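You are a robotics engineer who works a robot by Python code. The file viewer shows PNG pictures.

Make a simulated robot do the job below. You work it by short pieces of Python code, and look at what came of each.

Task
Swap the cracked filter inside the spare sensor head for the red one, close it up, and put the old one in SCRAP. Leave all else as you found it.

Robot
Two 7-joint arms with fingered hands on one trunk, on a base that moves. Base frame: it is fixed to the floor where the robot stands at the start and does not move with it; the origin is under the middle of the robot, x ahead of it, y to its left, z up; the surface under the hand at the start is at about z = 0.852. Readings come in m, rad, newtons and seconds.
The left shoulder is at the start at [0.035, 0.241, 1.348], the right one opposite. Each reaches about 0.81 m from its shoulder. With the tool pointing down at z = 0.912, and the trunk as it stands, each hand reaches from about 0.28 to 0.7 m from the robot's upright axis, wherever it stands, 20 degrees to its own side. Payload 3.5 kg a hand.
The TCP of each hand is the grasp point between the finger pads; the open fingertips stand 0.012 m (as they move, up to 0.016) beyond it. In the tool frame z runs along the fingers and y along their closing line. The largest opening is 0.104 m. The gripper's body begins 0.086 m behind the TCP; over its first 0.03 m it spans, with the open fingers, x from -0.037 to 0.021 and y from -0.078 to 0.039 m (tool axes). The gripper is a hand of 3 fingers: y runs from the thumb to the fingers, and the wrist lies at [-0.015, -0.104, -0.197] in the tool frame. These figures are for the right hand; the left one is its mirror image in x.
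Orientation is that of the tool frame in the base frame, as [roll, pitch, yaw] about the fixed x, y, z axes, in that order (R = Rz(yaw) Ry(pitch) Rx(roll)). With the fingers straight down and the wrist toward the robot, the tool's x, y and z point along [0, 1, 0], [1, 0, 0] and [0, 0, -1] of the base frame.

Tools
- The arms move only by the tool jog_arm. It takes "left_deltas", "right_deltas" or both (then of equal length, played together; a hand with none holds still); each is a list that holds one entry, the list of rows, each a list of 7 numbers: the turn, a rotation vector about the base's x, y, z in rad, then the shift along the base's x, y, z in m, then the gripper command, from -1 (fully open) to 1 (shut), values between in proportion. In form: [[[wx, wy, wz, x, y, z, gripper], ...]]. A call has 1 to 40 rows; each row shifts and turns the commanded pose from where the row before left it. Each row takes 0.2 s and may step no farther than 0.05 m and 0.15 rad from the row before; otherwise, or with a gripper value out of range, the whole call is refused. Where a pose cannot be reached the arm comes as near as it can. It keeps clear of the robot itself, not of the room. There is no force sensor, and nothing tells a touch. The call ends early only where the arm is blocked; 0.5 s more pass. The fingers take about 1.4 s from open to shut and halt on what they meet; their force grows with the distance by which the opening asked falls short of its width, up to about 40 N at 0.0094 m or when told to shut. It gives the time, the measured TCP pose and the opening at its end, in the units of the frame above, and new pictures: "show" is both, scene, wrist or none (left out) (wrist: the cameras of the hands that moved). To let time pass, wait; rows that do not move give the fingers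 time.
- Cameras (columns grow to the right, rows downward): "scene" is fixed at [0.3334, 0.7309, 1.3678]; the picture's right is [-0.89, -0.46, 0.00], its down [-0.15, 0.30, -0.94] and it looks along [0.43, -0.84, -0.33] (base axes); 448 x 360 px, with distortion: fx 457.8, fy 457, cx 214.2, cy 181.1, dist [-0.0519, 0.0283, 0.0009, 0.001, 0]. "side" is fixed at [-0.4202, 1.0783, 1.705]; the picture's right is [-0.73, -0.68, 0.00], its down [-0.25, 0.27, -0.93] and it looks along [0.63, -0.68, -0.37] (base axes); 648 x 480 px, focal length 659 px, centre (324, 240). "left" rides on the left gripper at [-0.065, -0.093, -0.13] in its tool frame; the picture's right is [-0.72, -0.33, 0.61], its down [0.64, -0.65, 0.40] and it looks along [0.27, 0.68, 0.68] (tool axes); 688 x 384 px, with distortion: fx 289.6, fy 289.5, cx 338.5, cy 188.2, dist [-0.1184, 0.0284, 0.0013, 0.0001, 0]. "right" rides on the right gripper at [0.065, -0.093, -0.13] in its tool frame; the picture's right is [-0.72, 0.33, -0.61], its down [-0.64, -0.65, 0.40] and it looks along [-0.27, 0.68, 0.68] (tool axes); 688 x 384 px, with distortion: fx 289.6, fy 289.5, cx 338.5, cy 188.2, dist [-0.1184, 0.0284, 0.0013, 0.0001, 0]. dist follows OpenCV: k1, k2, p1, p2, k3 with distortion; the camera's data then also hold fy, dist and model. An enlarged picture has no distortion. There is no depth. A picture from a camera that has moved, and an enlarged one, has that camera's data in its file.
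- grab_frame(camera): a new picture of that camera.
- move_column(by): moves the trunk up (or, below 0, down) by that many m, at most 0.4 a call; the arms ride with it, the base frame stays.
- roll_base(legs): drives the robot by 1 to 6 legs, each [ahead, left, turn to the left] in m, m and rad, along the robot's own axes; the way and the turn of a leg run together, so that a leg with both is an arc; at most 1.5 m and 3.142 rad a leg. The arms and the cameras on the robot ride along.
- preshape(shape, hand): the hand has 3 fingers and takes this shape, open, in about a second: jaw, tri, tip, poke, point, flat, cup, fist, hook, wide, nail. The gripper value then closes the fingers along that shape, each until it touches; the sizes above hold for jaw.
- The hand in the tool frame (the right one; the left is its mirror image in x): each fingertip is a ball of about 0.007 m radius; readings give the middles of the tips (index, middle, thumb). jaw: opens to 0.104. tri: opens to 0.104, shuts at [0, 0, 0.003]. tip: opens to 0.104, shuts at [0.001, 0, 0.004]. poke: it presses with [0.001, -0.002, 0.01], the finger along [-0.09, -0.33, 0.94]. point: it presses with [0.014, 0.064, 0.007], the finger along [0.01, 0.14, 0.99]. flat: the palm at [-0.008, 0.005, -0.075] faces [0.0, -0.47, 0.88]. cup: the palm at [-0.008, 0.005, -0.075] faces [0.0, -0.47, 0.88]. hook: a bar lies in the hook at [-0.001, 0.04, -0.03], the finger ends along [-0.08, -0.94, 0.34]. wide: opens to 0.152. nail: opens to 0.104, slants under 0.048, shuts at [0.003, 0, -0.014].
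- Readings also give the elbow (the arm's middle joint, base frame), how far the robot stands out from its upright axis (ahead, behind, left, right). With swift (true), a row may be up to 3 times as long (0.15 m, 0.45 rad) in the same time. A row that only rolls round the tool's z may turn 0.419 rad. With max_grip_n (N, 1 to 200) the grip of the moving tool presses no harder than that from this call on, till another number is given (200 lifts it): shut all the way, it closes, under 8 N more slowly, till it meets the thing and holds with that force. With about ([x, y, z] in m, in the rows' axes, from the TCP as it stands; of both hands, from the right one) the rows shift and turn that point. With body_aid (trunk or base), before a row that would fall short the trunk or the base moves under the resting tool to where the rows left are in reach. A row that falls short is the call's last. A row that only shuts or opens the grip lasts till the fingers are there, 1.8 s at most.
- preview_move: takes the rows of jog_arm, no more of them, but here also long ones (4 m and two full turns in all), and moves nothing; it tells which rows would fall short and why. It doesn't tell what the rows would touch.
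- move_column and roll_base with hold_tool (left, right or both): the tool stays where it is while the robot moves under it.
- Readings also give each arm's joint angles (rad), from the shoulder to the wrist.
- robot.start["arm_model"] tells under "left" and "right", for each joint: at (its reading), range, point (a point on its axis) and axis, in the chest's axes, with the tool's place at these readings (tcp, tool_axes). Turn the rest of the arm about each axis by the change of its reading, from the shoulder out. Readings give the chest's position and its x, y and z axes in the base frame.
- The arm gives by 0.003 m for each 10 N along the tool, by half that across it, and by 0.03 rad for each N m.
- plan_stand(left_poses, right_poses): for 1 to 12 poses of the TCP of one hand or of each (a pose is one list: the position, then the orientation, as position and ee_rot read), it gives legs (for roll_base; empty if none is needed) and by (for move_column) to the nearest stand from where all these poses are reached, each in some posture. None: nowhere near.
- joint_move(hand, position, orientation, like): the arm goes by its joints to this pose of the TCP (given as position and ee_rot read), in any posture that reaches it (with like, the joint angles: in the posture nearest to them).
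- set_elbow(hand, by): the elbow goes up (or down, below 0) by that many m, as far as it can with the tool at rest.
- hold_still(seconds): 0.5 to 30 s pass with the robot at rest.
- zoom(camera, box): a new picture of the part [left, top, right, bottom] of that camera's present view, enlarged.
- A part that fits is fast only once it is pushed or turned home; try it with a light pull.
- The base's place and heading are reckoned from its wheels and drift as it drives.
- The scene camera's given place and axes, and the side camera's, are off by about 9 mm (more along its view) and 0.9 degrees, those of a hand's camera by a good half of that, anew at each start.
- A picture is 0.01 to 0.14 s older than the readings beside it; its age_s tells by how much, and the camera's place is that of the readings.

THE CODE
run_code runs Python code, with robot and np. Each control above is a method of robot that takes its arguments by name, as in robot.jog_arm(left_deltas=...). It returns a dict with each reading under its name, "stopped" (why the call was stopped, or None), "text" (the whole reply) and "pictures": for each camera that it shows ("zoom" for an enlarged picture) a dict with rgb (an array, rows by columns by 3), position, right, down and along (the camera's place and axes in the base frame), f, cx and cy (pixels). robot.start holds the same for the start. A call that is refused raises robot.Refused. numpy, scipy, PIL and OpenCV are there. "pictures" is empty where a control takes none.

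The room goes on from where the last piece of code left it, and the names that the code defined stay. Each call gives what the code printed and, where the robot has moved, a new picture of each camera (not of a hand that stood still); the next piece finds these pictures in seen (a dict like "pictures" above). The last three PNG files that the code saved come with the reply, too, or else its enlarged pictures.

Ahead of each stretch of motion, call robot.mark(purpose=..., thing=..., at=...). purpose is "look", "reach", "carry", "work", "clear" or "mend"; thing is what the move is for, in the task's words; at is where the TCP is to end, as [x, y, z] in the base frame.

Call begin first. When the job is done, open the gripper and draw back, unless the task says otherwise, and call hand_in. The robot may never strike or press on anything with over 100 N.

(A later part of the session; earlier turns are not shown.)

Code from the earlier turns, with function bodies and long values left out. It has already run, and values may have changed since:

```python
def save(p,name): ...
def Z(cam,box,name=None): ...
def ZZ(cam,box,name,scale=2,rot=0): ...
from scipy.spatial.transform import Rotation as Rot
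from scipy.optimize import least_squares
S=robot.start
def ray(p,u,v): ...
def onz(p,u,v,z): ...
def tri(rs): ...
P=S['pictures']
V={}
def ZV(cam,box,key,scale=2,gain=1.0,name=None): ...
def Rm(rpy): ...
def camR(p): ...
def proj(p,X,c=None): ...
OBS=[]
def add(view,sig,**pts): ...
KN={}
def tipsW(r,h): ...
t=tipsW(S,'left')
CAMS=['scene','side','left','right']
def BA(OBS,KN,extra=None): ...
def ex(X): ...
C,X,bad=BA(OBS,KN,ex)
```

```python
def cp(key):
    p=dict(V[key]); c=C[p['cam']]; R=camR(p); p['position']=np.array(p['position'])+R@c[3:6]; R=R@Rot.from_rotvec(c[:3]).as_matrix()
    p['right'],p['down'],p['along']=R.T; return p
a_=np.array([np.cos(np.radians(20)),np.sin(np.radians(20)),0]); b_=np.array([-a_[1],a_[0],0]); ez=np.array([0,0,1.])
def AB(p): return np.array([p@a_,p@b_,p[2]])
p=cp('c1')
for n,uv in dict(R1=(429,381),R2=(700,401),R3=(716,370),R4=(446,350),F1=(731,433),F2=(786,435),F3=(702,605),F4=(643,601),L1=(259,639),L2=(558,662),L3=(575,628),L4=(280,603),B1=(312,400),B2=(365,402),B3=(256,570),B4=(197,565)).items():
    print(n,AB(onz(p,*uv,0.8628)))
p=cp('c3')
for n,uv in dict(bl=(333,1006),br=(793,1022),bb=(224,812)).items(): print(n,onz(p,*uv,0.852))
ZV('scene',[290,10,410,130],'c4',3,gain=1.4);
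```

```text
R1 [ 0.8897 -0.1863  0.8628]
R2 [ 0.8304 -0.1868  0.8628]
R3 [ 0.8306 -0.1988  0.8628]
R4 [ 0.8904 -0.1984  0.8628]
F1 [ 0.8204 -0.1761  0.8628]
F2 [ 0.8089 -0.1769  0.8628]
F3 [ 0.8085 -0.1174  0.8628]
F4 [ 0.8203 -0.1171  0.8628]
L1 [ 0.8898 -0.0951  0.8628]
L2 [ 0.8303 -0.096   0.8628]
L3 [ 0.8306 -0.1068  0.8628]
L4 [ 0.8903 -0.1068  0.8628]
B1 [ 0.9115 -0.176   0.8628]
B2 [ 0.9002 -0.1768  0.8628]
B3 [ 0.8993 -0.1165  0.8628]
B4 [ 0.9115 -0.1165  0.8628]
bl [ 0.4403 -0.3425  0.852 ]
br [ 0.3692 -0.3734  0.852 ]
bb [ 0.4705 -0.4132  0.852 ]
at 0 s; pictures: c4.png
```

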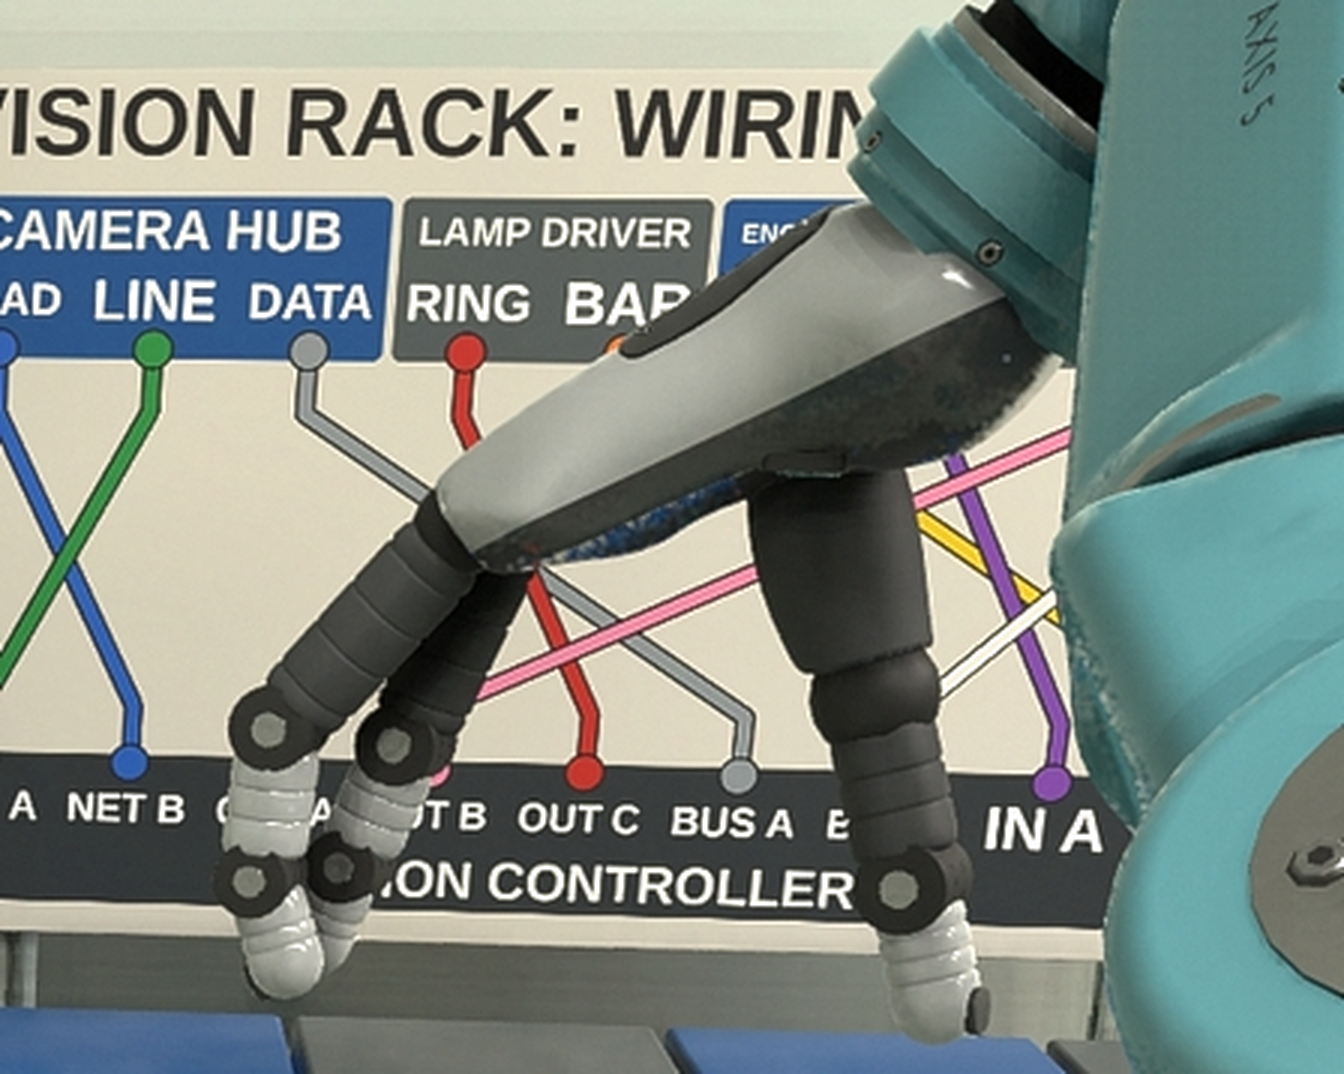

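```python
AM=S['arm_model']
def FK(h,q):
    m=AM[h]; R=np.eye(3); t=np.zeros(3); pts=[]
    for i in range(7):
        ax=np.array(m['axis'][i]); ax=ax/np.linalg.norm(ax); pt=np.array(m['point'][i])
        pts.append(R@pt+t)
        Ri=Rot.from_rotvec(ax*(q[i]-m['at'][i])).as_matrix()
        t=R@(pt-Ri@pt)+t; R=R@Ri
    T=np.array(m['tool_axes']).T; u,s,vt=np.linalg.svd(T); T=u@vt
    return R@np.array(m['tcp'])+t,R@T,pts
def Rz(a): return Rot.from_rotvec([0,0,a]).as_matrix()
R0=np.array([[0,1,0],[1,0,0],[0,0,-1.]]).T
def Rd(deg): return Rz(np.radians(deg))@R0    # fingers down, tool y at this azimuth
def IK(h,p,R,q0,w=0.002):
    lo,hi=np.array(AM[h]['range']).T
    def f(q):
        a,b,_=FK(h,q); return np.r_[a-p,0.2*Rot.from_matrix(b@R.T).as_rotvec(),w*(q-q0)]
    s=least_squares(f,np.clip(q0,lo+.03,hi-.03),bounds=(lo+.02,hi-.02),xtol=1e-5,ftol=1e-6)
    return s.x,np.linalg.norm(s.fun[:6])
Rc=np.array(S['chest axes']).T; pc=np.array(S['chest position'])
import time; t0=time.time()
for ahead,lat,dz in [(0.5,-0.13,0),(0.5,-0.13,0.1),(0.45,-0.13,0),(0.45,-0.13,0.1),(0.45,-0.13,0.2),(0.45,-0.2,0.1)]:
    p=Rc.T@(np.array([ahead,lat,0.992])-pc-[0,0,dz])
    q00,e=IK('right',p,Rc.T@Rd(0),np.array(S['right_joint angles']))
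    out=[]
    for sg in(1,-1):
        q=q00
        for d in range(10,200,10):
            q,e=IK('right',p,Rc.T@Rd(sg*d),q)
            if e>0.001: break
        out.append(sg*(d-10))
    print(ahead,lat,dz,out,q00.round(2),round(time.time()-t0))
```

```text
0.5 -0.13 0 [140, -90] [ 0.38  0.02 -0.34  1.8  -0.08 -1.5   0.34] 1
0.5 -0.13 0.1 [110, -100] [ 0.26 -0.05 -0.27  1.55 -0.16 -1.15  0.3 ] 2
0.45 -0.13 0 [180, -80] [ 0.24  0.04 -0.37  2.   -0.12 -1.56  0.36] 3
0.45 -0.13 0.1 [150, -140] [ 0.1  -0.03 -0.3   1.75 -0.2  -1.2   0.31] 5
0.45 -0.13 0.2 [100, -90] [ 0.09 -0.12 -0.17  1.37 -0.27 -0.82  0.26] 6
0.45 -0.2 0.1 [180, -170] [ 0.08  0.13 -0.2   1.8  -0.01 -1.18  0.24] 8
at 0 s; pictures: none, as the robot has not moved
```

```python
from scipy.spatial.transform import Slerp
ST={'r':S}
def meas(h,r=None):
    r=r or ST['r']; return np.array(r[h+'_position'],float),Rm(r[h+'_ee_rot'])
CMD={h:[*meas(h),-1.0] for h in('left','right')}
CMD['left'][1]=Rd(0);CMD['right'][1]=Rd(0)
def G(gap): return float(np.clip(1-gap/0.052,-1,1))
def az(R): return np.degrees(np.arctan2(R[1,1],R[0,1]))
def path(h,wps,v=0.035,w=0.12,blend=0.03,n=None):
    # wps: list of (pos,R,grip); None keeps the value before. returns list of poses, eased at both ends
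    p0,R_,g=CMD[h]; Ps=[np.array(p0)];Rs=[R_];Gs=[g]
    for p,R,gg in wps:
        Ps.append(Ps[-1] if p is None else np.array(p,float)); Rs.append(Rs[-1] if R is None else R); Gs.append(Gs[-1] if gg is None else gg)
    vs=np.broadcast_to(v,len(wps))
    T=[0]
    for i in range(len(wps)):
        T.append(T[-1]+max(np.linalg.norm(Ps[i+1]-Ps[i])/vs[i],Rot.from_matrix(Rs[i+1]@Rs[i].T).magnitude()/w,abs(Gs[i+1]-Gs[i])/0.3,0.3))
    T=np.array(T); k=1.6 if blend else 0.01
    N=int(np.ceil(T[-1]+k-1e-6)); N=max(N,n or 0,1)
    T=T*(N-k)/T[-1]
    sl=Slerp(T,Rot.from_matrix(np.array(Rs))); Ps=np.array(Ps); out=[]
    for i in range(1,N+1):
        ts=np.clip(i-np.linspace(0,k,9),0,T[-1])
        p=np.array([np.interp(ts,T,Ps[:,j]).mean() for j in range(3)])
        out.append((p,sl(ts).mean().as_matrix(),float(np.interp(ts,T,Gs).mean())))
    return out
def rows_of(h,poses):
    p,R,g=CMD[h]; rows=[]
    for q,Q,gg in poses:
        rows.append([*map(float,Rot.from_matrix(Q@R.T).as_rotvec()),*map(float,q-p),float(np.clip(gg,-1,1))]); p,R=q,Q
    return rows
LOG=[]
def report(hs=('left','right')):
    r=ST['r']
    for h in hs:
        p,R=meas(h); e=Rot.from_matrix(R@CMD[h][1].T).as_rotvec()
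        print(h,'pos',p,'room',ROOM(p),'az %.1f'%az(R),'err mm',((p-CMD[h][0])*1000).round(1),'mrad',(e*1000).round(0),'gap',r[h+'_finger_gap'],'q',np.round(r[h+'_joint angles'],2))
    print('t',r['clock'],'stopped',r['stopped'],'chest',r['chest position'])
ROOM=AB
def run(left=None,right=None,preview=False,quiet=False,**kw):
    ps={h:x for h,x in(('left',left),('right',right)) if x is not None}
    N=max(len(x) for x in ps.values())
    for h in ps: ps[h]=ps[h]+[ps[h][-1]]*(N-len(ps[h]))
    a={h+'_deltas':[rows_of(h,x)] for h,x in ps.items()}
    if preview:
        r=robot.preview_move(**a); print(N,'rows:',r['text']); return r
    r=robot.jog_arm(**a,show='none',**kw); ST['r']=r; LOG.append(r)
    for h in ps: CMD[h]=list(ps[h][-1])
    if r['stopped'] or 'short' in r['text']: print(r['text'])
    if not quiet: report(ps.keys())
    return r
def RAW(key):
    pass
HEAD0=np.array([0.420,-0.3885]); HAZ0=-66.7
pr=path('right',[([*HEAD0,1.035],Rd(HAZ0),-1)])
pl=path('left',[([0.47,0.17,1.12],Rd(-80),-1)])
run(pl,pr,preview=True)
print(robot.plan_stand(right_poses=[[0.86,0.157,0.99,-3.142,0,1.92]])['text'])
for z in (0.1,0.2,0.3): print(onz(P['right'],38,322,z))
```

```text
14 rows: every row is in reach
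left fingertips at the last pose, as now bent (base frame): [[0.475, 0.112, 1.115], [0.492, 0.114, 1.114], [0.46, 0.228, 1.116]]
right fingertips at the last pose, as now bent (base frame): [[0.448, -0.44, 1.032], [0.433, -0.447, 1.031], [0.397, -0.334, 1.033]]
legs: [[0.375, 0.15, 0.0]]
by: 0.0
[ 0.1523 -0.1732  0.1   ]
[ 0.1549 -0.1883  0.2   ]
[ 0.1575 -0.2035  0.3   ]
at 0 s; pictures: scene, side
```

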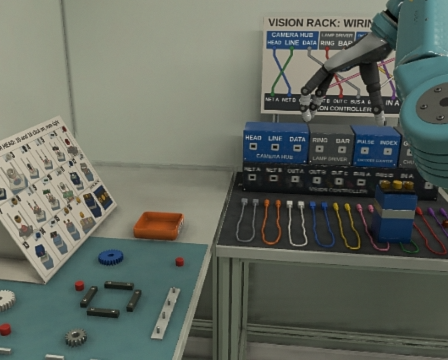

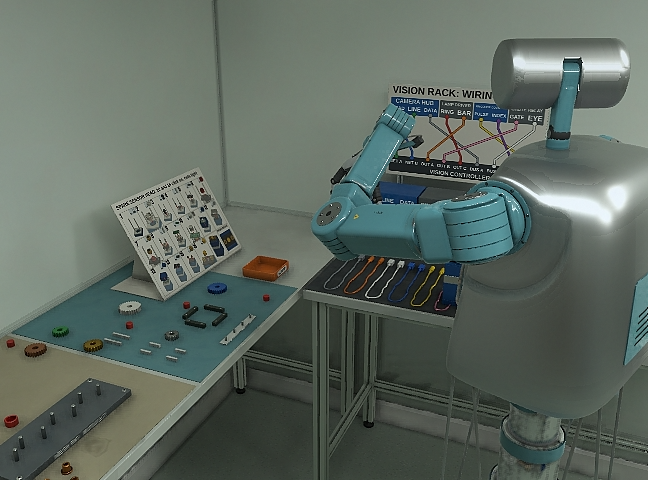

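```python
robot.mark(purpose='reach',thing='spare sensor head',at=[0.420,-0.3885,0.966])
pl=path('left',[([0.47,0.13,1.07],Rd(-80),-1)])
r=run(pl,pr)
print(r['text'])
ZV('right',[250,150,450,330],'r5',gain=1.2)
ZV('left',[250,0,600,200],'l5',gain=1.2);
```

```text
left pos [0.4701 0.1316 1.0673] room [ 0.4868 -0.0371  1.0673] az -79.8 err mm [ 0.1  1.6 -2.7] mrad [-1.  1.  3.] gap 0.1036 q [ 0.98  0.65 -0.9   1.63  1.46 -1.29 -0.65]
right pos [ 0.4196 -0.3877  1.0343] room [ 0.2617 -0.5078  1.0343] az -66.5 err mm [-0.4  0.8 -0.7] mrad [2. 4. 4.] gap 0.1036 q [ 0.41  0.78 -0.42  2.04  0.23 -2.01  1.54]
t 3.3 stopped None chest [0.0141, -0.0016, 1.3491]
clock: 3.3
left_position: [0.4701, 0.1316, 1.0673]
left_ee_rot: [3.141, 0.001, 0.178]
left_finger_gap: 0.1036
left_shape: jaw
left_fingertips: [[-0.0055, 0.0576, 0.0023], [0.0109, 0.0595, 0.0041], [-0.0006, -0.0591, 0.0023]]
left_joint angles: [0.976, 0.648, -0.902, 1.63, 1.461, -1.293, -0.649]
left_elbow: [0.2546, 0.4079, 1.2102]
right_position: [0.4196, -0.3877, 1.0343]
right_ee_rot: [-3.138, 0.003, 0.411]
right_finger_gap: 0.1036
right_shape: jaw
right_fingertips: [[0.0057, 0.0577, 0.0021], [-0.0108, 0.0585, 0.0035], [0.0007, -0.0584, 0.0018]]
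right_joint angles: [0.414, 0.782, -0.421, 2.035, 0.229, -2.007, 1.539]
right_elbow: [0.1392, -0.4461, 1.1516]
left joints allow a turn about the tool's z of: [2.443, -1.92]
right joints allow a turn about the tool's z of: [0.0, -4.538]
trunk travel left (down, up): [-0.443, 0.311]
robot x, y, heading: [0.0003, -0.0013, 0.0]
stands out: [0.524, 0.24, 0.482, 0.522]
chest position: [0.0141, -0.0016, 1.3491]
chest axes: [[0.9991, 0.0, -0.0418], [0.0, 1.0, 0.0], [0.0418, 0.0, 0.9991]]
at 3 s; pictures: scene, right, left, side, r5.png, l5.png
```

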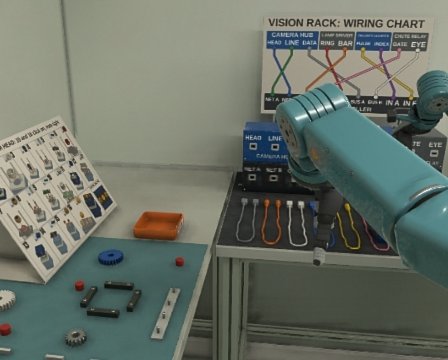

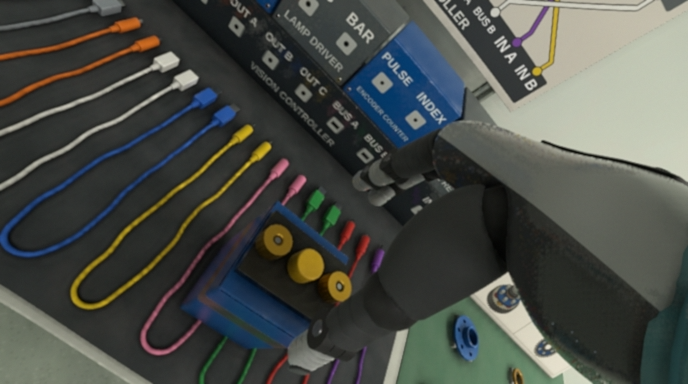

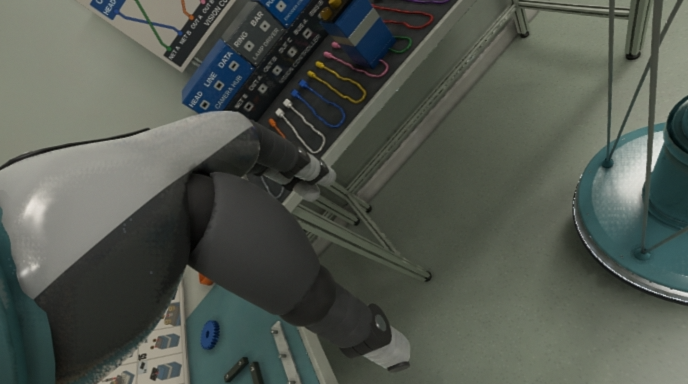

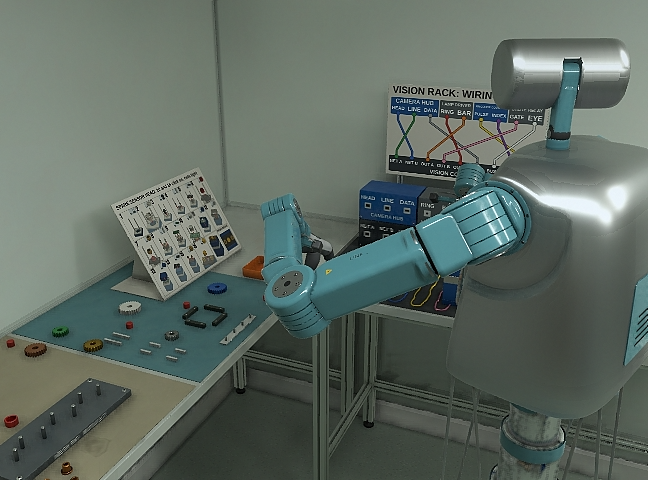

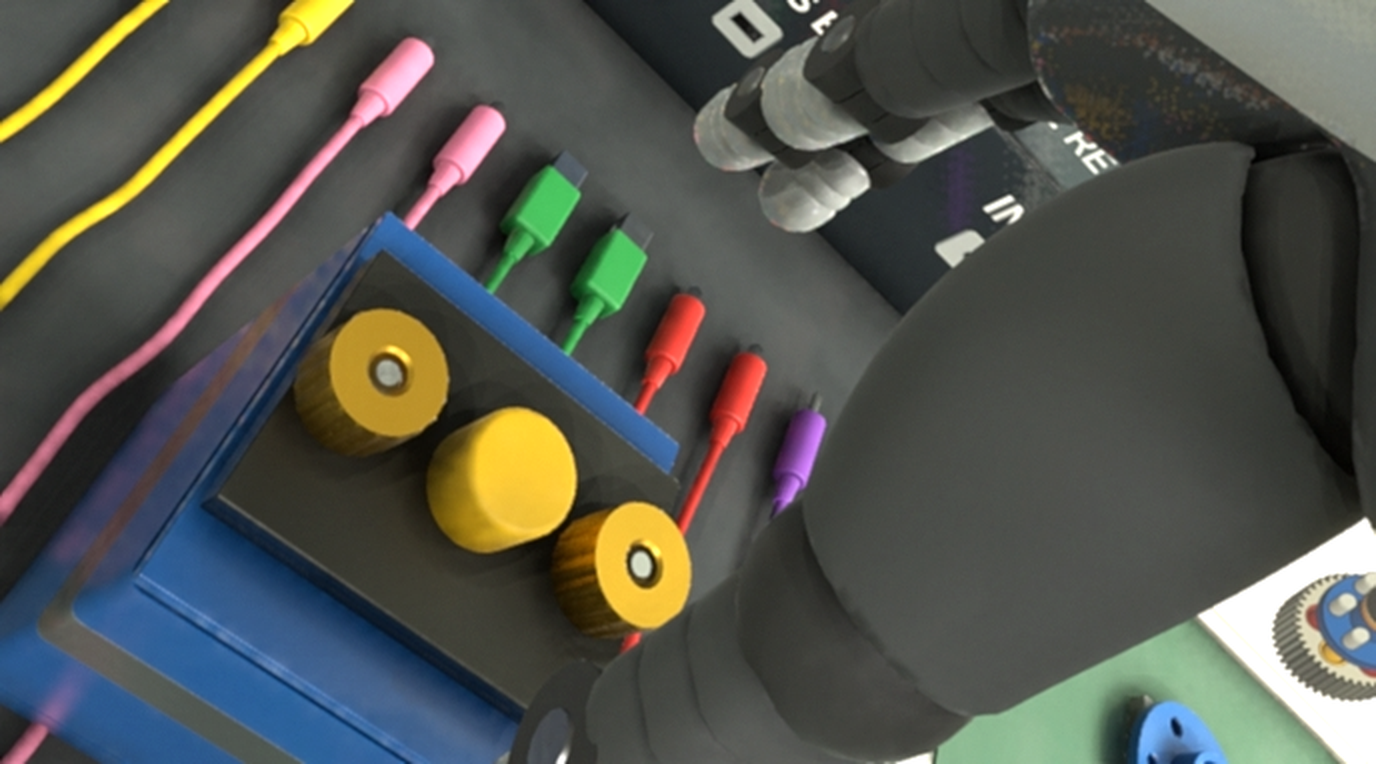

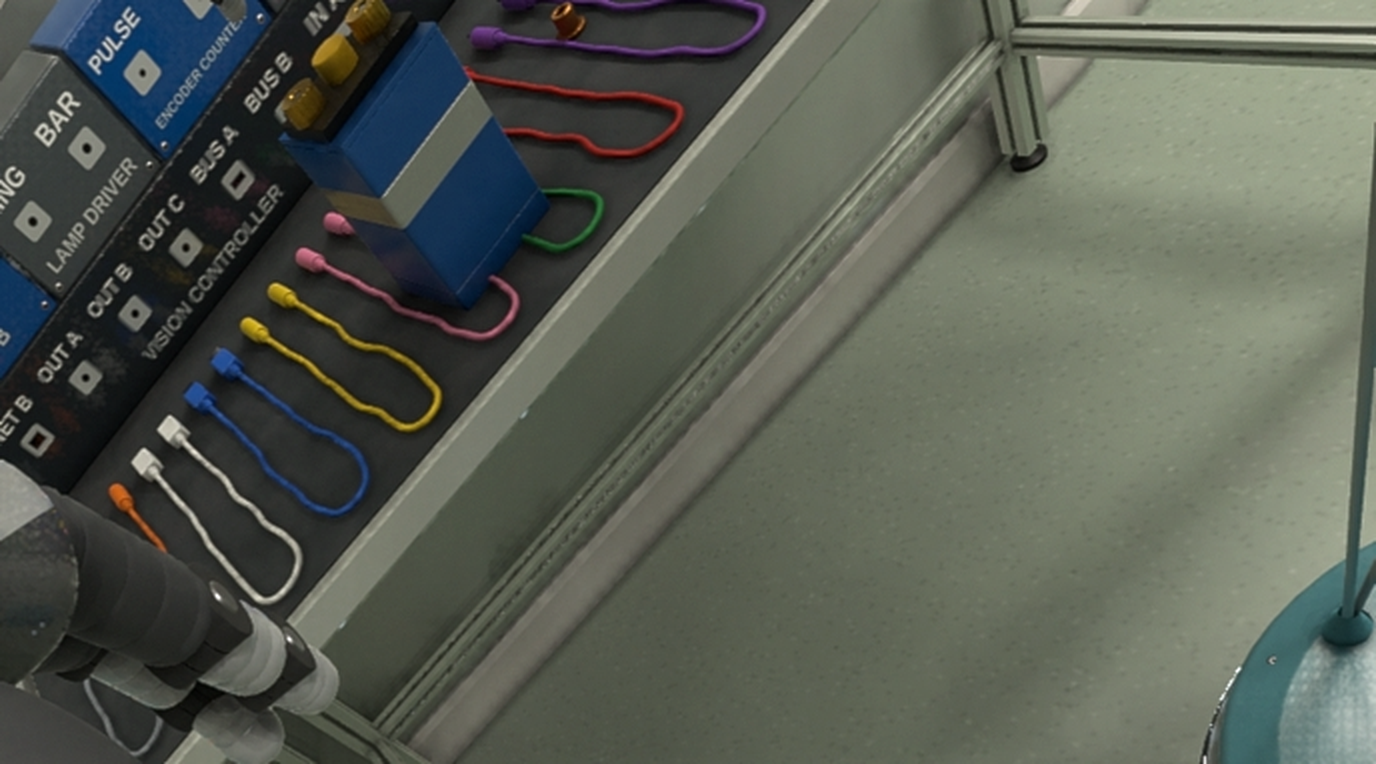

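```python
ZV('right',[190,0,450,145],'r6',gain=1.3)
ZV('left',[180,0,400,125],'l6',gain=1.4)
ZV('left',[180,300,330,384],'l7',gain=1.4);
r=robot.grab_frame(camera='right'); print(r.keys()); print(r['text'])
```

```text
dict_keys(['stopped', 'text', 'taken', 'pictures'])
taken
at 3 s; pictures: r6.png, l6.png, l7.png
```

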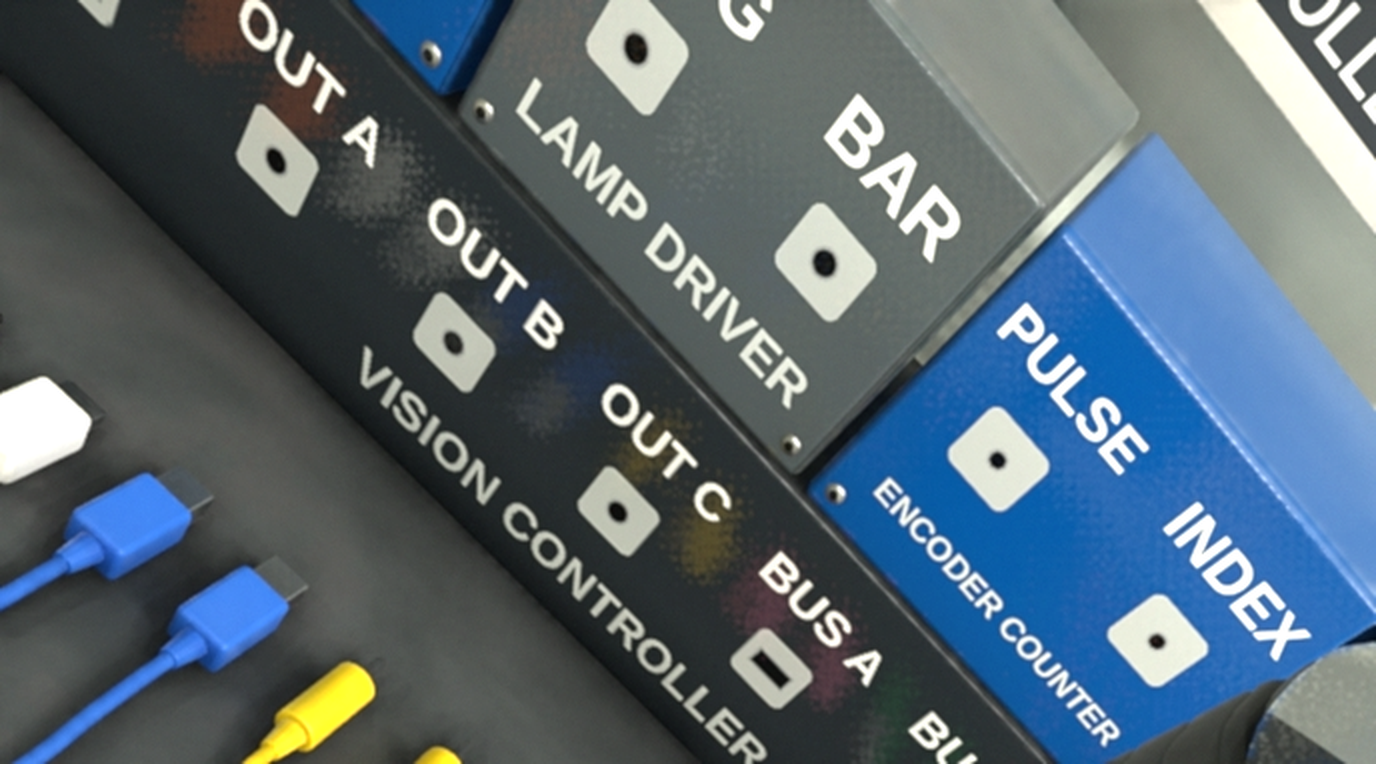

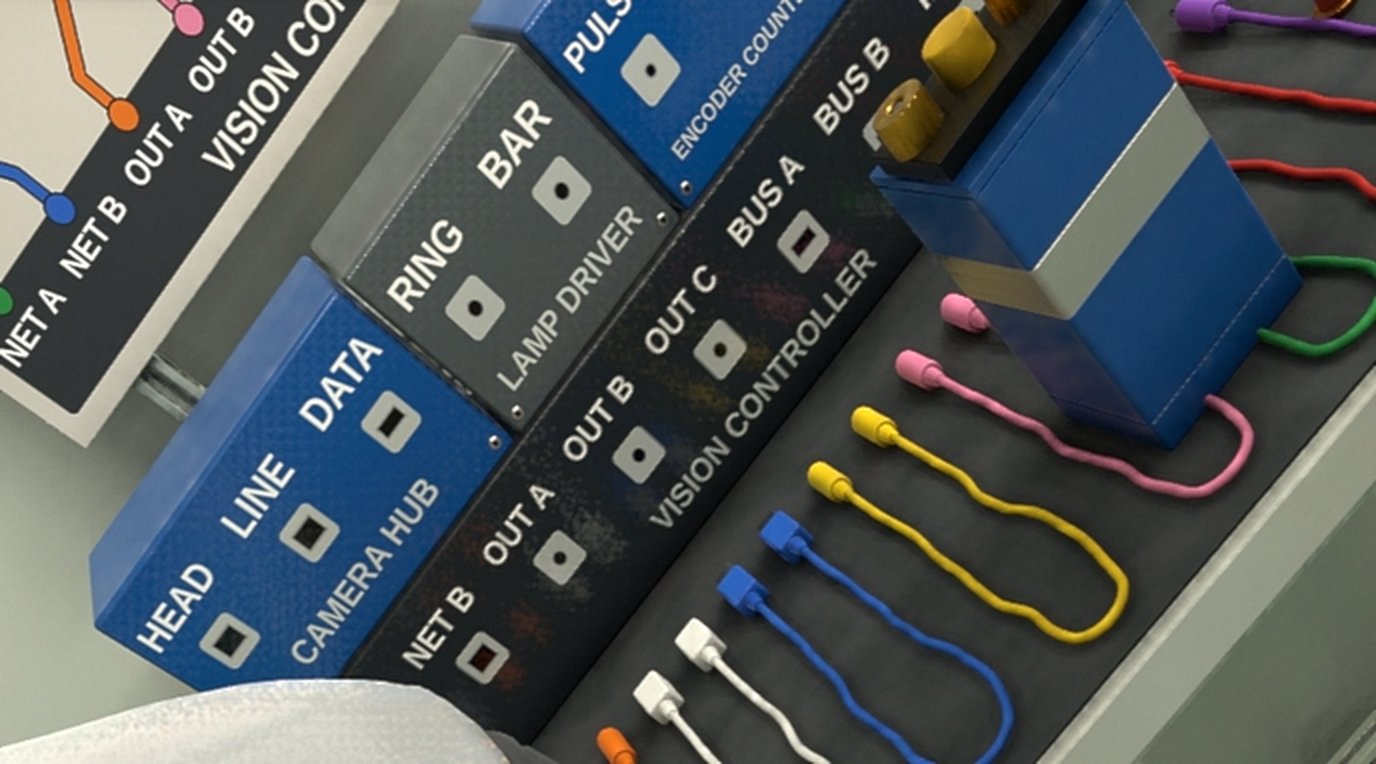

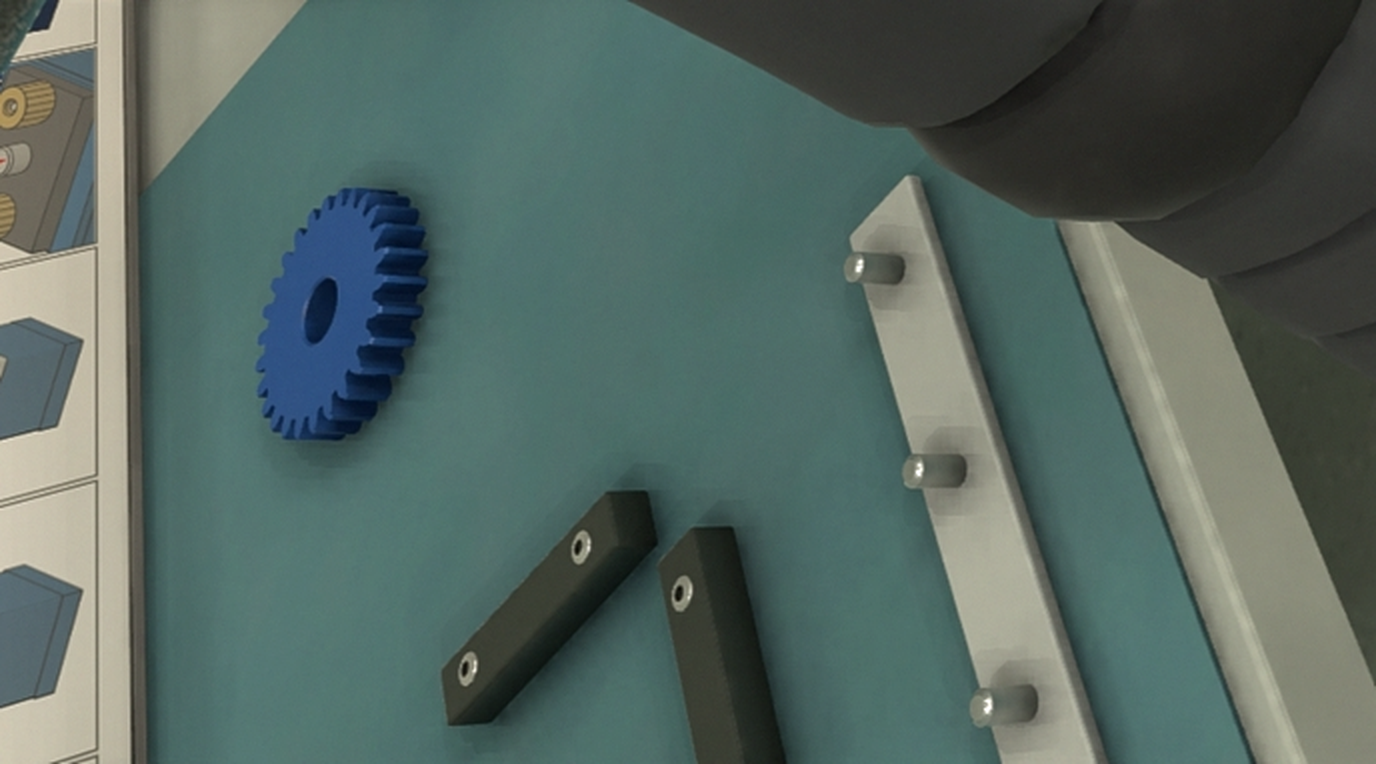

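```python
add('r6',2,OUTA=(276,161),OUTB=(453,343),OUTC=(618,511),RING=(636,48),BAR=(824,263),PULSE=(998,460),BUSA=(770,668))
add('l6',1.5,OUTA=(559,557),OUTB=(639,455),OUTC=(720,349),RING=(475,308),BAR=(561,191),PULSE=(650,70),BUSA=(804,241),HEAD=(230,641),LINE=(310,532),DATA=(391,422),NETB=(483,657))
add('l6',3,nutA=(899,102),cBA=(870,178))
add('c2',2,OUTA=(789,471),OUTB=(962,479),RING=(983,230),BAR=(1163,236),BUSA=(1316,495))
add('c3',3,BUSA=(88,147))
add('l7',3,nR1=(466,668),nR2=(579,547),nF1=(679,593),pg1=(853,268),pg2=(911,471),pg3=(979,708),bg=(320,311))
add('r5',2,nutA=(390,369),nutB=(644,562),cap=(523,471),pFA=(218,496),pBA=(384,250),pBB=(680,482),cFA=(136,575),cBA=(388,212),cBB=(679,445))
C,X,bad=BA(OBS,KN,ex)
for c in C: print(c,C[c])
for n in X: print(n,X[n])
print(bad)
for k in ('r5','r6','l5','l6','l7'): print(k,V[k]['position'],V[k]['along'])
```

```text
scene [-0.0071 -0.0086 -0.0041  0.0003 -0.0054 -0.005 ]
side [-0.0067  0.0041  0.0006  0.0041  0.001  -0.0045]
left [-0.0008 -0.0072 -0.0016 -0.0016 -0.0002  0.005 ]
right [-0.     -0.0008  0.0071 -0.0051 -0.0025  0.0008]
BAR [ 0.6029 -0.5976  1.0036]
BUSA [ 0.5408 -0.6211  0.9036]
DATA [ 0.7268 -0.5539  1.0033]
HEAD [ 0.8503 -0.5082  1.0033]
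LINE [ 0.7885 -0.5313  1.0032]
NETA [ 0.8506 -0.5082  0.9038]
NETB [ 0.7883 -0.531   0.9035]
OUTA [ 0.7265 -0.5534  0.9036]
OUTB [ 0.6649 -0.5762  0.9034]
OUTC [ 0.6029 -0.5986  0.9038]
PULSE [ 0.5412 -0.6209  1.0036]
RING [ 0.6648 -0.5757  1.0033]
bg [0.9644 0.0326 0.8659]
cBA [ 0.4701 -0.4075  0.978 ]
cBB [ 0.4    -0.4378  0.9781]
cFA [ 0.4399 -0.3377  0.9766]
cFB [ 0.3693 -0.3685  0.9774]
cap [ 0.4196 -0.3888  0.9978]
g1 [ 0.8238 -0.3883  0.8602]
g2 [ 0.7931 -0.3994  0.8602]
hubc [ 0.8786 -0.5002  1.0525]
mat [ 0.8054 -0.1377  0.8535]
nB1 [0.9089 0.155  0.8655]
nB2 [0.8951 0.1927 0.8655]
nF1 [0.8226 0.1237 0.8655]
nF2 [0.809  0.1613 0.8655]
nL1 [0.8618 0.2083 0.8655]
nL2 [0.8245 0.1946 0.8655]
nR1 [0.8932 0.1219 0.8655]
nR2 [0.8557 0.1083 0.8655]
nutA [ 0.4453 -0.3774  0.9984]
nutB [ 0.3949 -0.3991  0.9987]
o1 [ 0.762  -0.4098  0.8603]
o2 [ 0.7313 -0.4216  0.8603]
pBA [ 0.4634 -0.3969  0.9855]
pBB [ 0.3966 -0.4259  0.9857]
pFA [ 0.4432 -0.3499  0.9853]
pFB [ 0.3756 -0.3789  0.9854]
pg1 [0.7648 0.0808 0.8696]
pg2 [0.7507 0.12   0.8696]
pg3 [0.7361 0.1595 0.8696]
pg4 [0.7219 0.1989 0.8696]
rc1 [ 0.8153 -0.0227  0.8671]
rc2 [0.945  0.1543 0.8661]
rmat [ 0.7864 -0.1473  0.8528]
sg [0.837  0.2785 0.8662]
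w1 [ 0.7005 -0.4333  0.8603]
w2 [ 0.6696 -0.4444  0.8604]
[('cap', 'c3', array([0.3, 2. ])), ('cFA', 'c3', array([-0.4, -2.9]))]
r5 [ 0.4429 -0.2771  1.1634] [ 0.0251 -0.7346 -0.6781]
r6 [ 0.4429 -0.2771  1.1634] [ 0.0251 -0.7346 -0.6781]
l5 [0.3896 0.2118 1.1978] [ 0.3852 -0.6283 -0.676 ]
l6 [0.3896 0.2118 1.1978] [ 0.3852 -0.6283 -0.676 ]
l7 [0.3896 0.2118 1.1978] [ 0.3852 -0.6283 -0.676 ]
at 3 s; pictures: none, as the robot has not moved
```

```python
HEAD0=np.array([0.4197,-0.3881]); HAZ0=-66.6
def grip(h,g,n=None,**kw):
    p,R,_=CMD[h]
    if n: kw['max_grip_n']=n
    r=run(**{h:[(p,R,g)]},**kw); print('tips',r[h+'_fingertips']); return r
run(right=path('right',[([*HEAD0,0.967],Rd(HAZ0),-0.85)],v=0.02))
r=grip('right',1,25)
ZV('right',[200,130,450,350],'r7',gain=1.2)
ZV('left',[290,0,410,70],'l8',gain=1.4);
```

```text
right pos [ 0.4194 -0.3881  0.9675] room [ 0.2614 -0.5081  0.9675] az -66.5 err mm [-0.3  0.   0.5] mrad [2. 4. 3.] gap 0.0952 q [ 0.31  0.74 -0.47  1.91  0.13 -1.83  1.59]
t 5.0 stopped None chest [0.0143, -0.0017, 1.3491]
right pos [ 0.4192 -0.3876  0.9675] room [ 0.2614 -0.5076  0.9675] az -66.5 err mm [-0.5  0.5  0.5] mrad [2. 4. 3.] gap 0.0734 q [ 0.31  0.74 -0.47  1.92  0.14 -1.83  1.59]
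t 6.7 stopped None chest [0.0142, -0.0015, 1.3491]
tips [[0.0058, 0.0428, 0.0037], [-0.0107, 0.0442, 0.0046], [0.0001, -0.0427, 0.0034]]
at 7 s; pictures: scene, right, side, r7.png, l8.png
```

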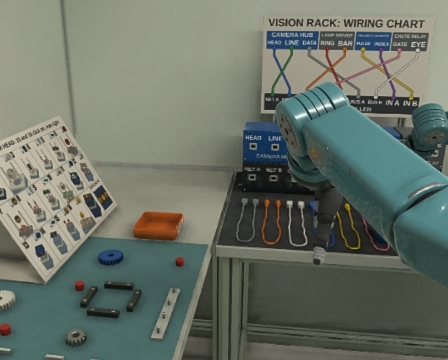

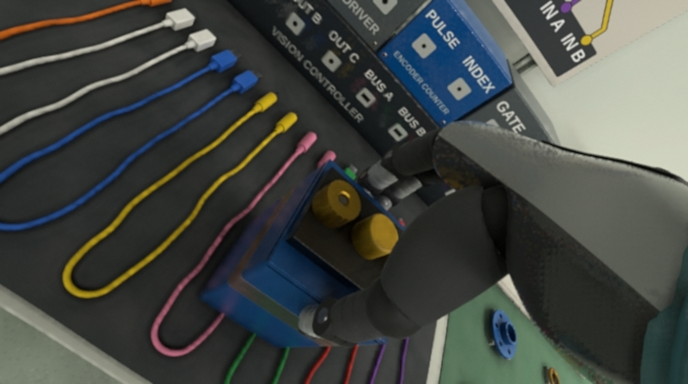

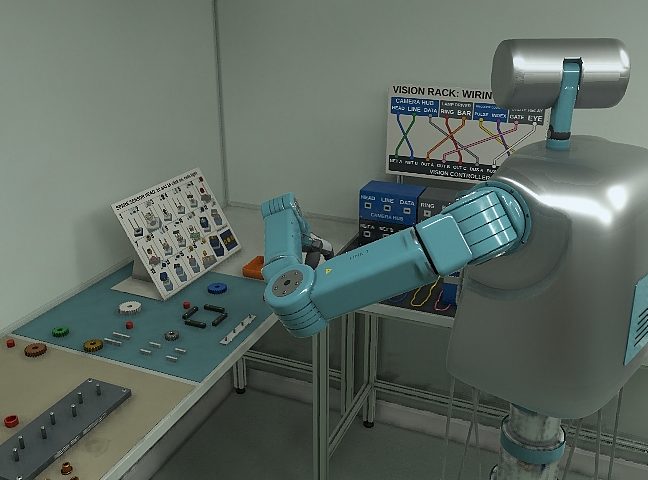

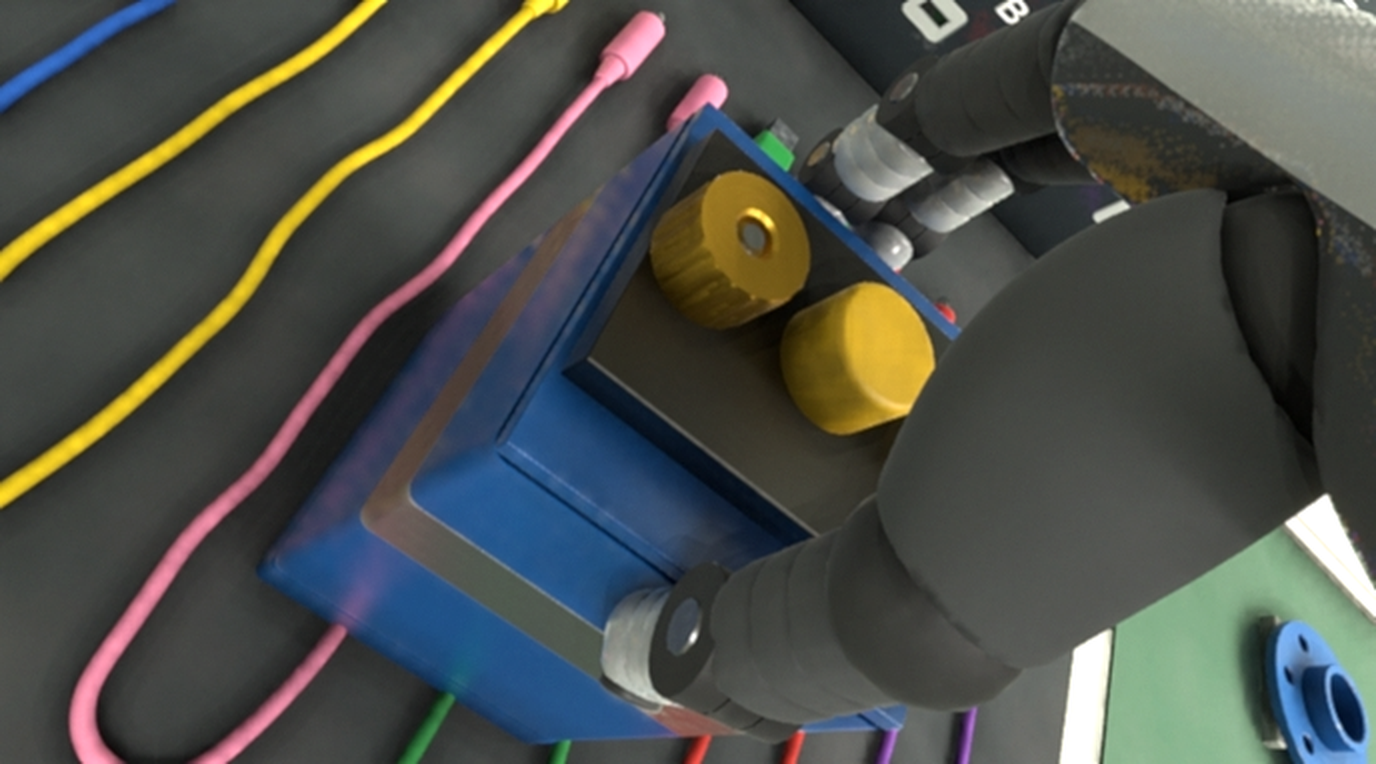

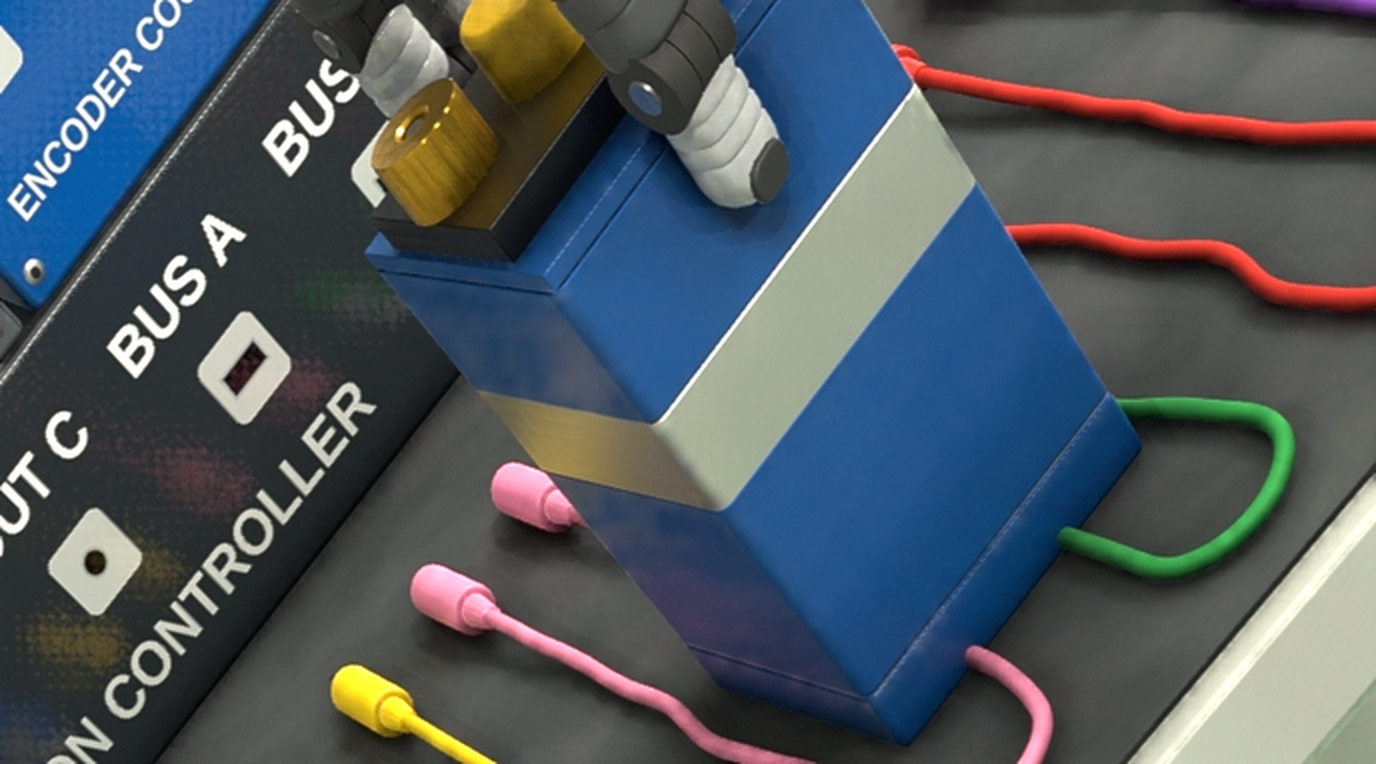

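```python
robot.mark(purpose='carry',thing='spare sensor head',at=[0.859,0.158,0.968])
GRAB0=meas('right')
run(right=path('right',[([*HEAD0,0.992],None,None)],v=0.008))
ZV('right',[200,130,450,350],'r8',gain=1.2)
ZV('left',[290,0,410,70],'l9',gain=1.4);
```

```text
right pos [ 0.42   -0.3888  0.9912] room [ 0.2617 -0.509   0.9912] az -66.3 err mm [ 0.3 -0.7 -0.8] mrad [1. 1. 6.] gap 0.0734 q [ 0.35  0.76 -0.45  1.97  0.17 -1.9   1.57]
t 7.9 stopped None chest [0.0152, -0.0007, 1.348]
at 8 s; pictures: scene, right, side, r8.png, l9.png
```

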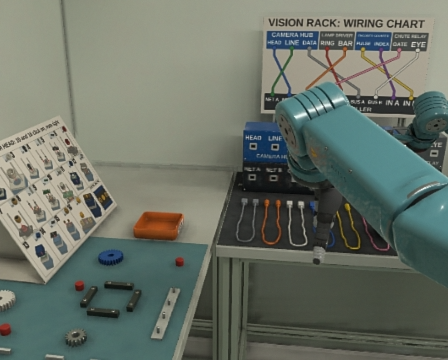

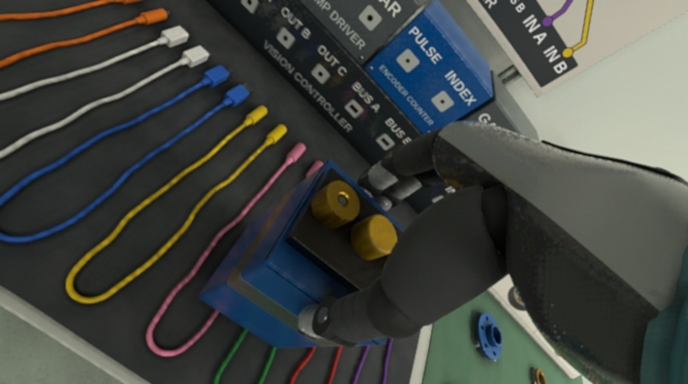

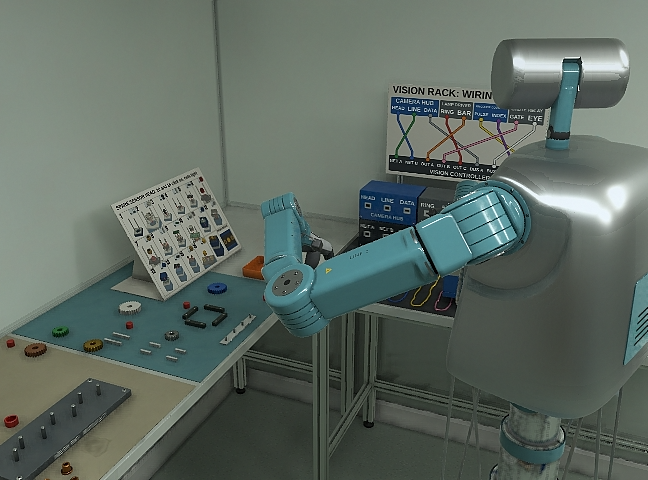

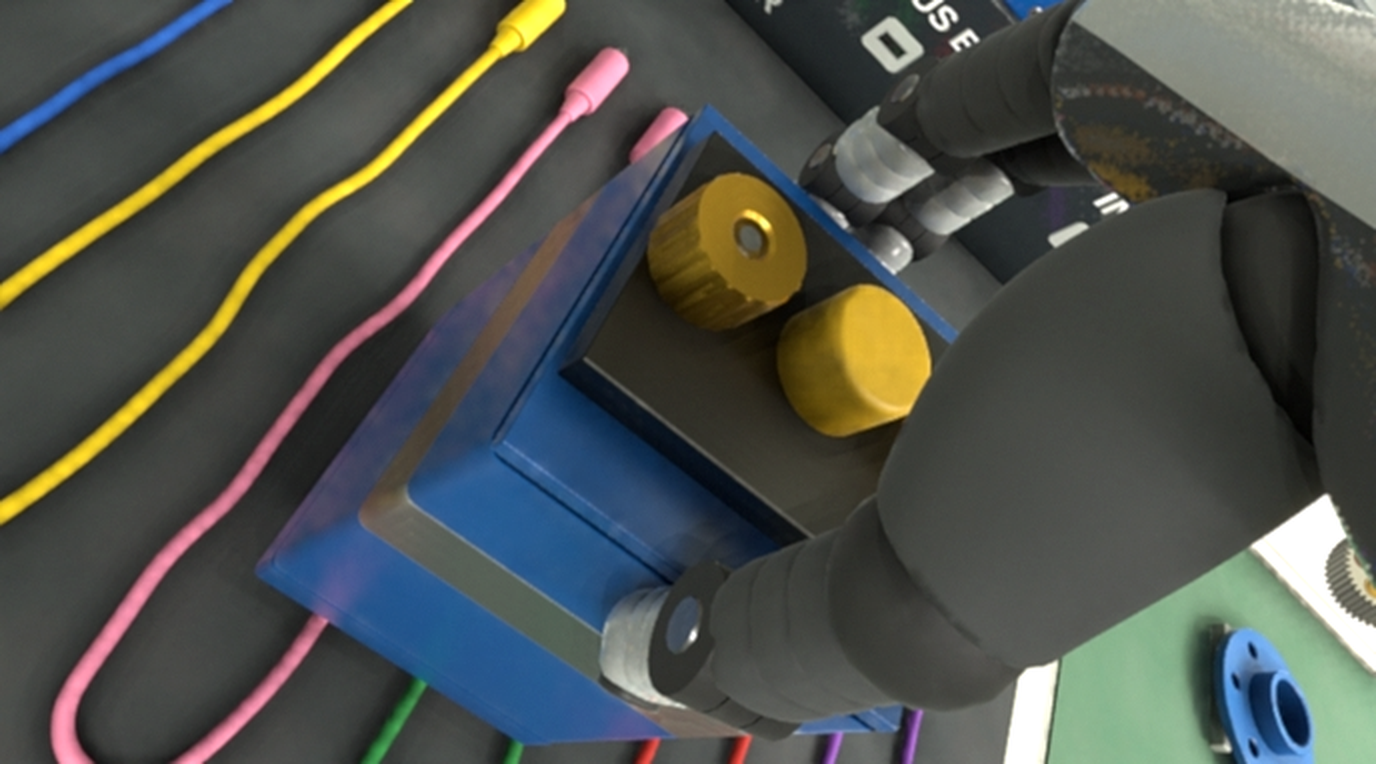

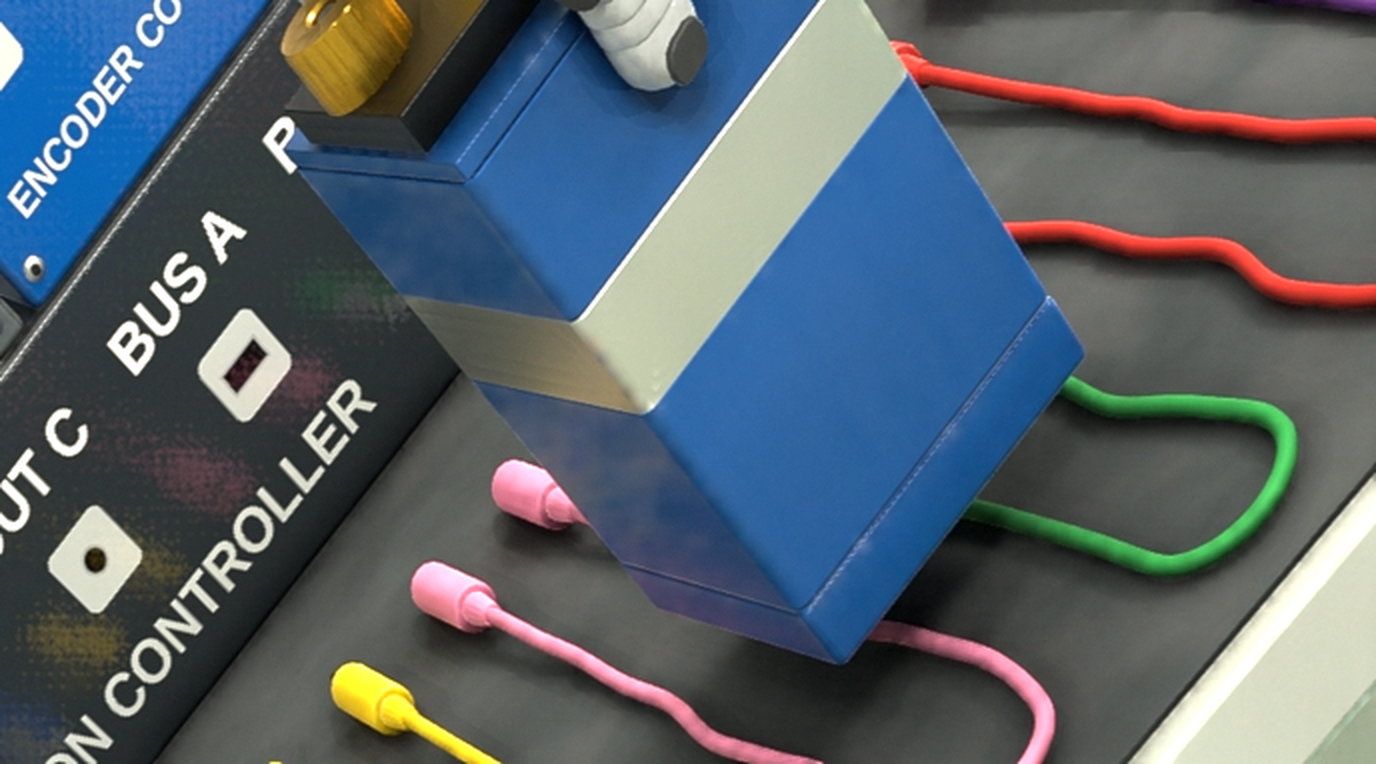

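```python
pr=path('right',[([0.425,-0.36,1.005],Rd(-62),None),([0.45,-0.115,1.005],Rd(0),None)],v=0.03,w=0.1)
rp=run(right=pr,preview=True)
run(right=pr)
def ride(r,old):
    x0,y0,h0=old; x1,y1,h1=r['robot x, y, heading']; Q=Rz(h1-h0)
    for h in CMD:
        CMD[h][0]=Q@(CMD[h][0]-[x0,y0,0])+[x1,y1,0]; CMD[h][1]=Q@CMD[h][1]
def drive(legs,**kw):
    old=ST['r']['robot x, y, heading']; r=robot.roll_base(legs=legs,**kw); ST['r']=r; LOG.append(r); ride(r,old); print(r['robot x, y, heading']); report(); return r
r=drive([[0.411,0.043,0.349]])
```

```text
14 rows: every row is in reach
right fingertips at the last pose, as now bent (base frame): [[0.493, -0.11, 1.001], [0.494, -0.126, 1.001], [0.407, -0.114, 1.002]]
right pos [ 0.4491 -0.1145  1.0054] room [ 0.3829 -0.2612  1.0054] az 0.1 err mm [-0.9  0.5  0.4] mrad [-3. -2.  2.] gap 0.0714 q [ 0.63  0.48 -0.92  2.01  0.23 -1.59  0.99]
t 11.4 stopped None chest [0.0153, -0.0002, 1.3483]
[0.4047, 0.1094, 0.35]
left pos [0.8015 0.3973 1.0679] room [0.889  0.0992 1.0679] az -59.6 err mm [ 0.6  3.5 -2.1] mrad [0. 5. 5.] gap 0.1036 q [ 0.98  0.65 -0.9   1.63  1.46 -1.3  -0.65]
right pos [0.8649 0.1587 1.0046] room [ 0.867  -0.1467  1.0046] az 20.1 err mm [-1.2  1.9 -0.4] mrad [-1. -2.  1.] gap 0.071 q [ 0.63  0.48 -0.92  2.01  0.23 -1.59  0.99]
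t 39.4 stopped None chest [0.4185, 0.1172, 1.3494]
at 40 s; pictures: scene, right, left, side
```

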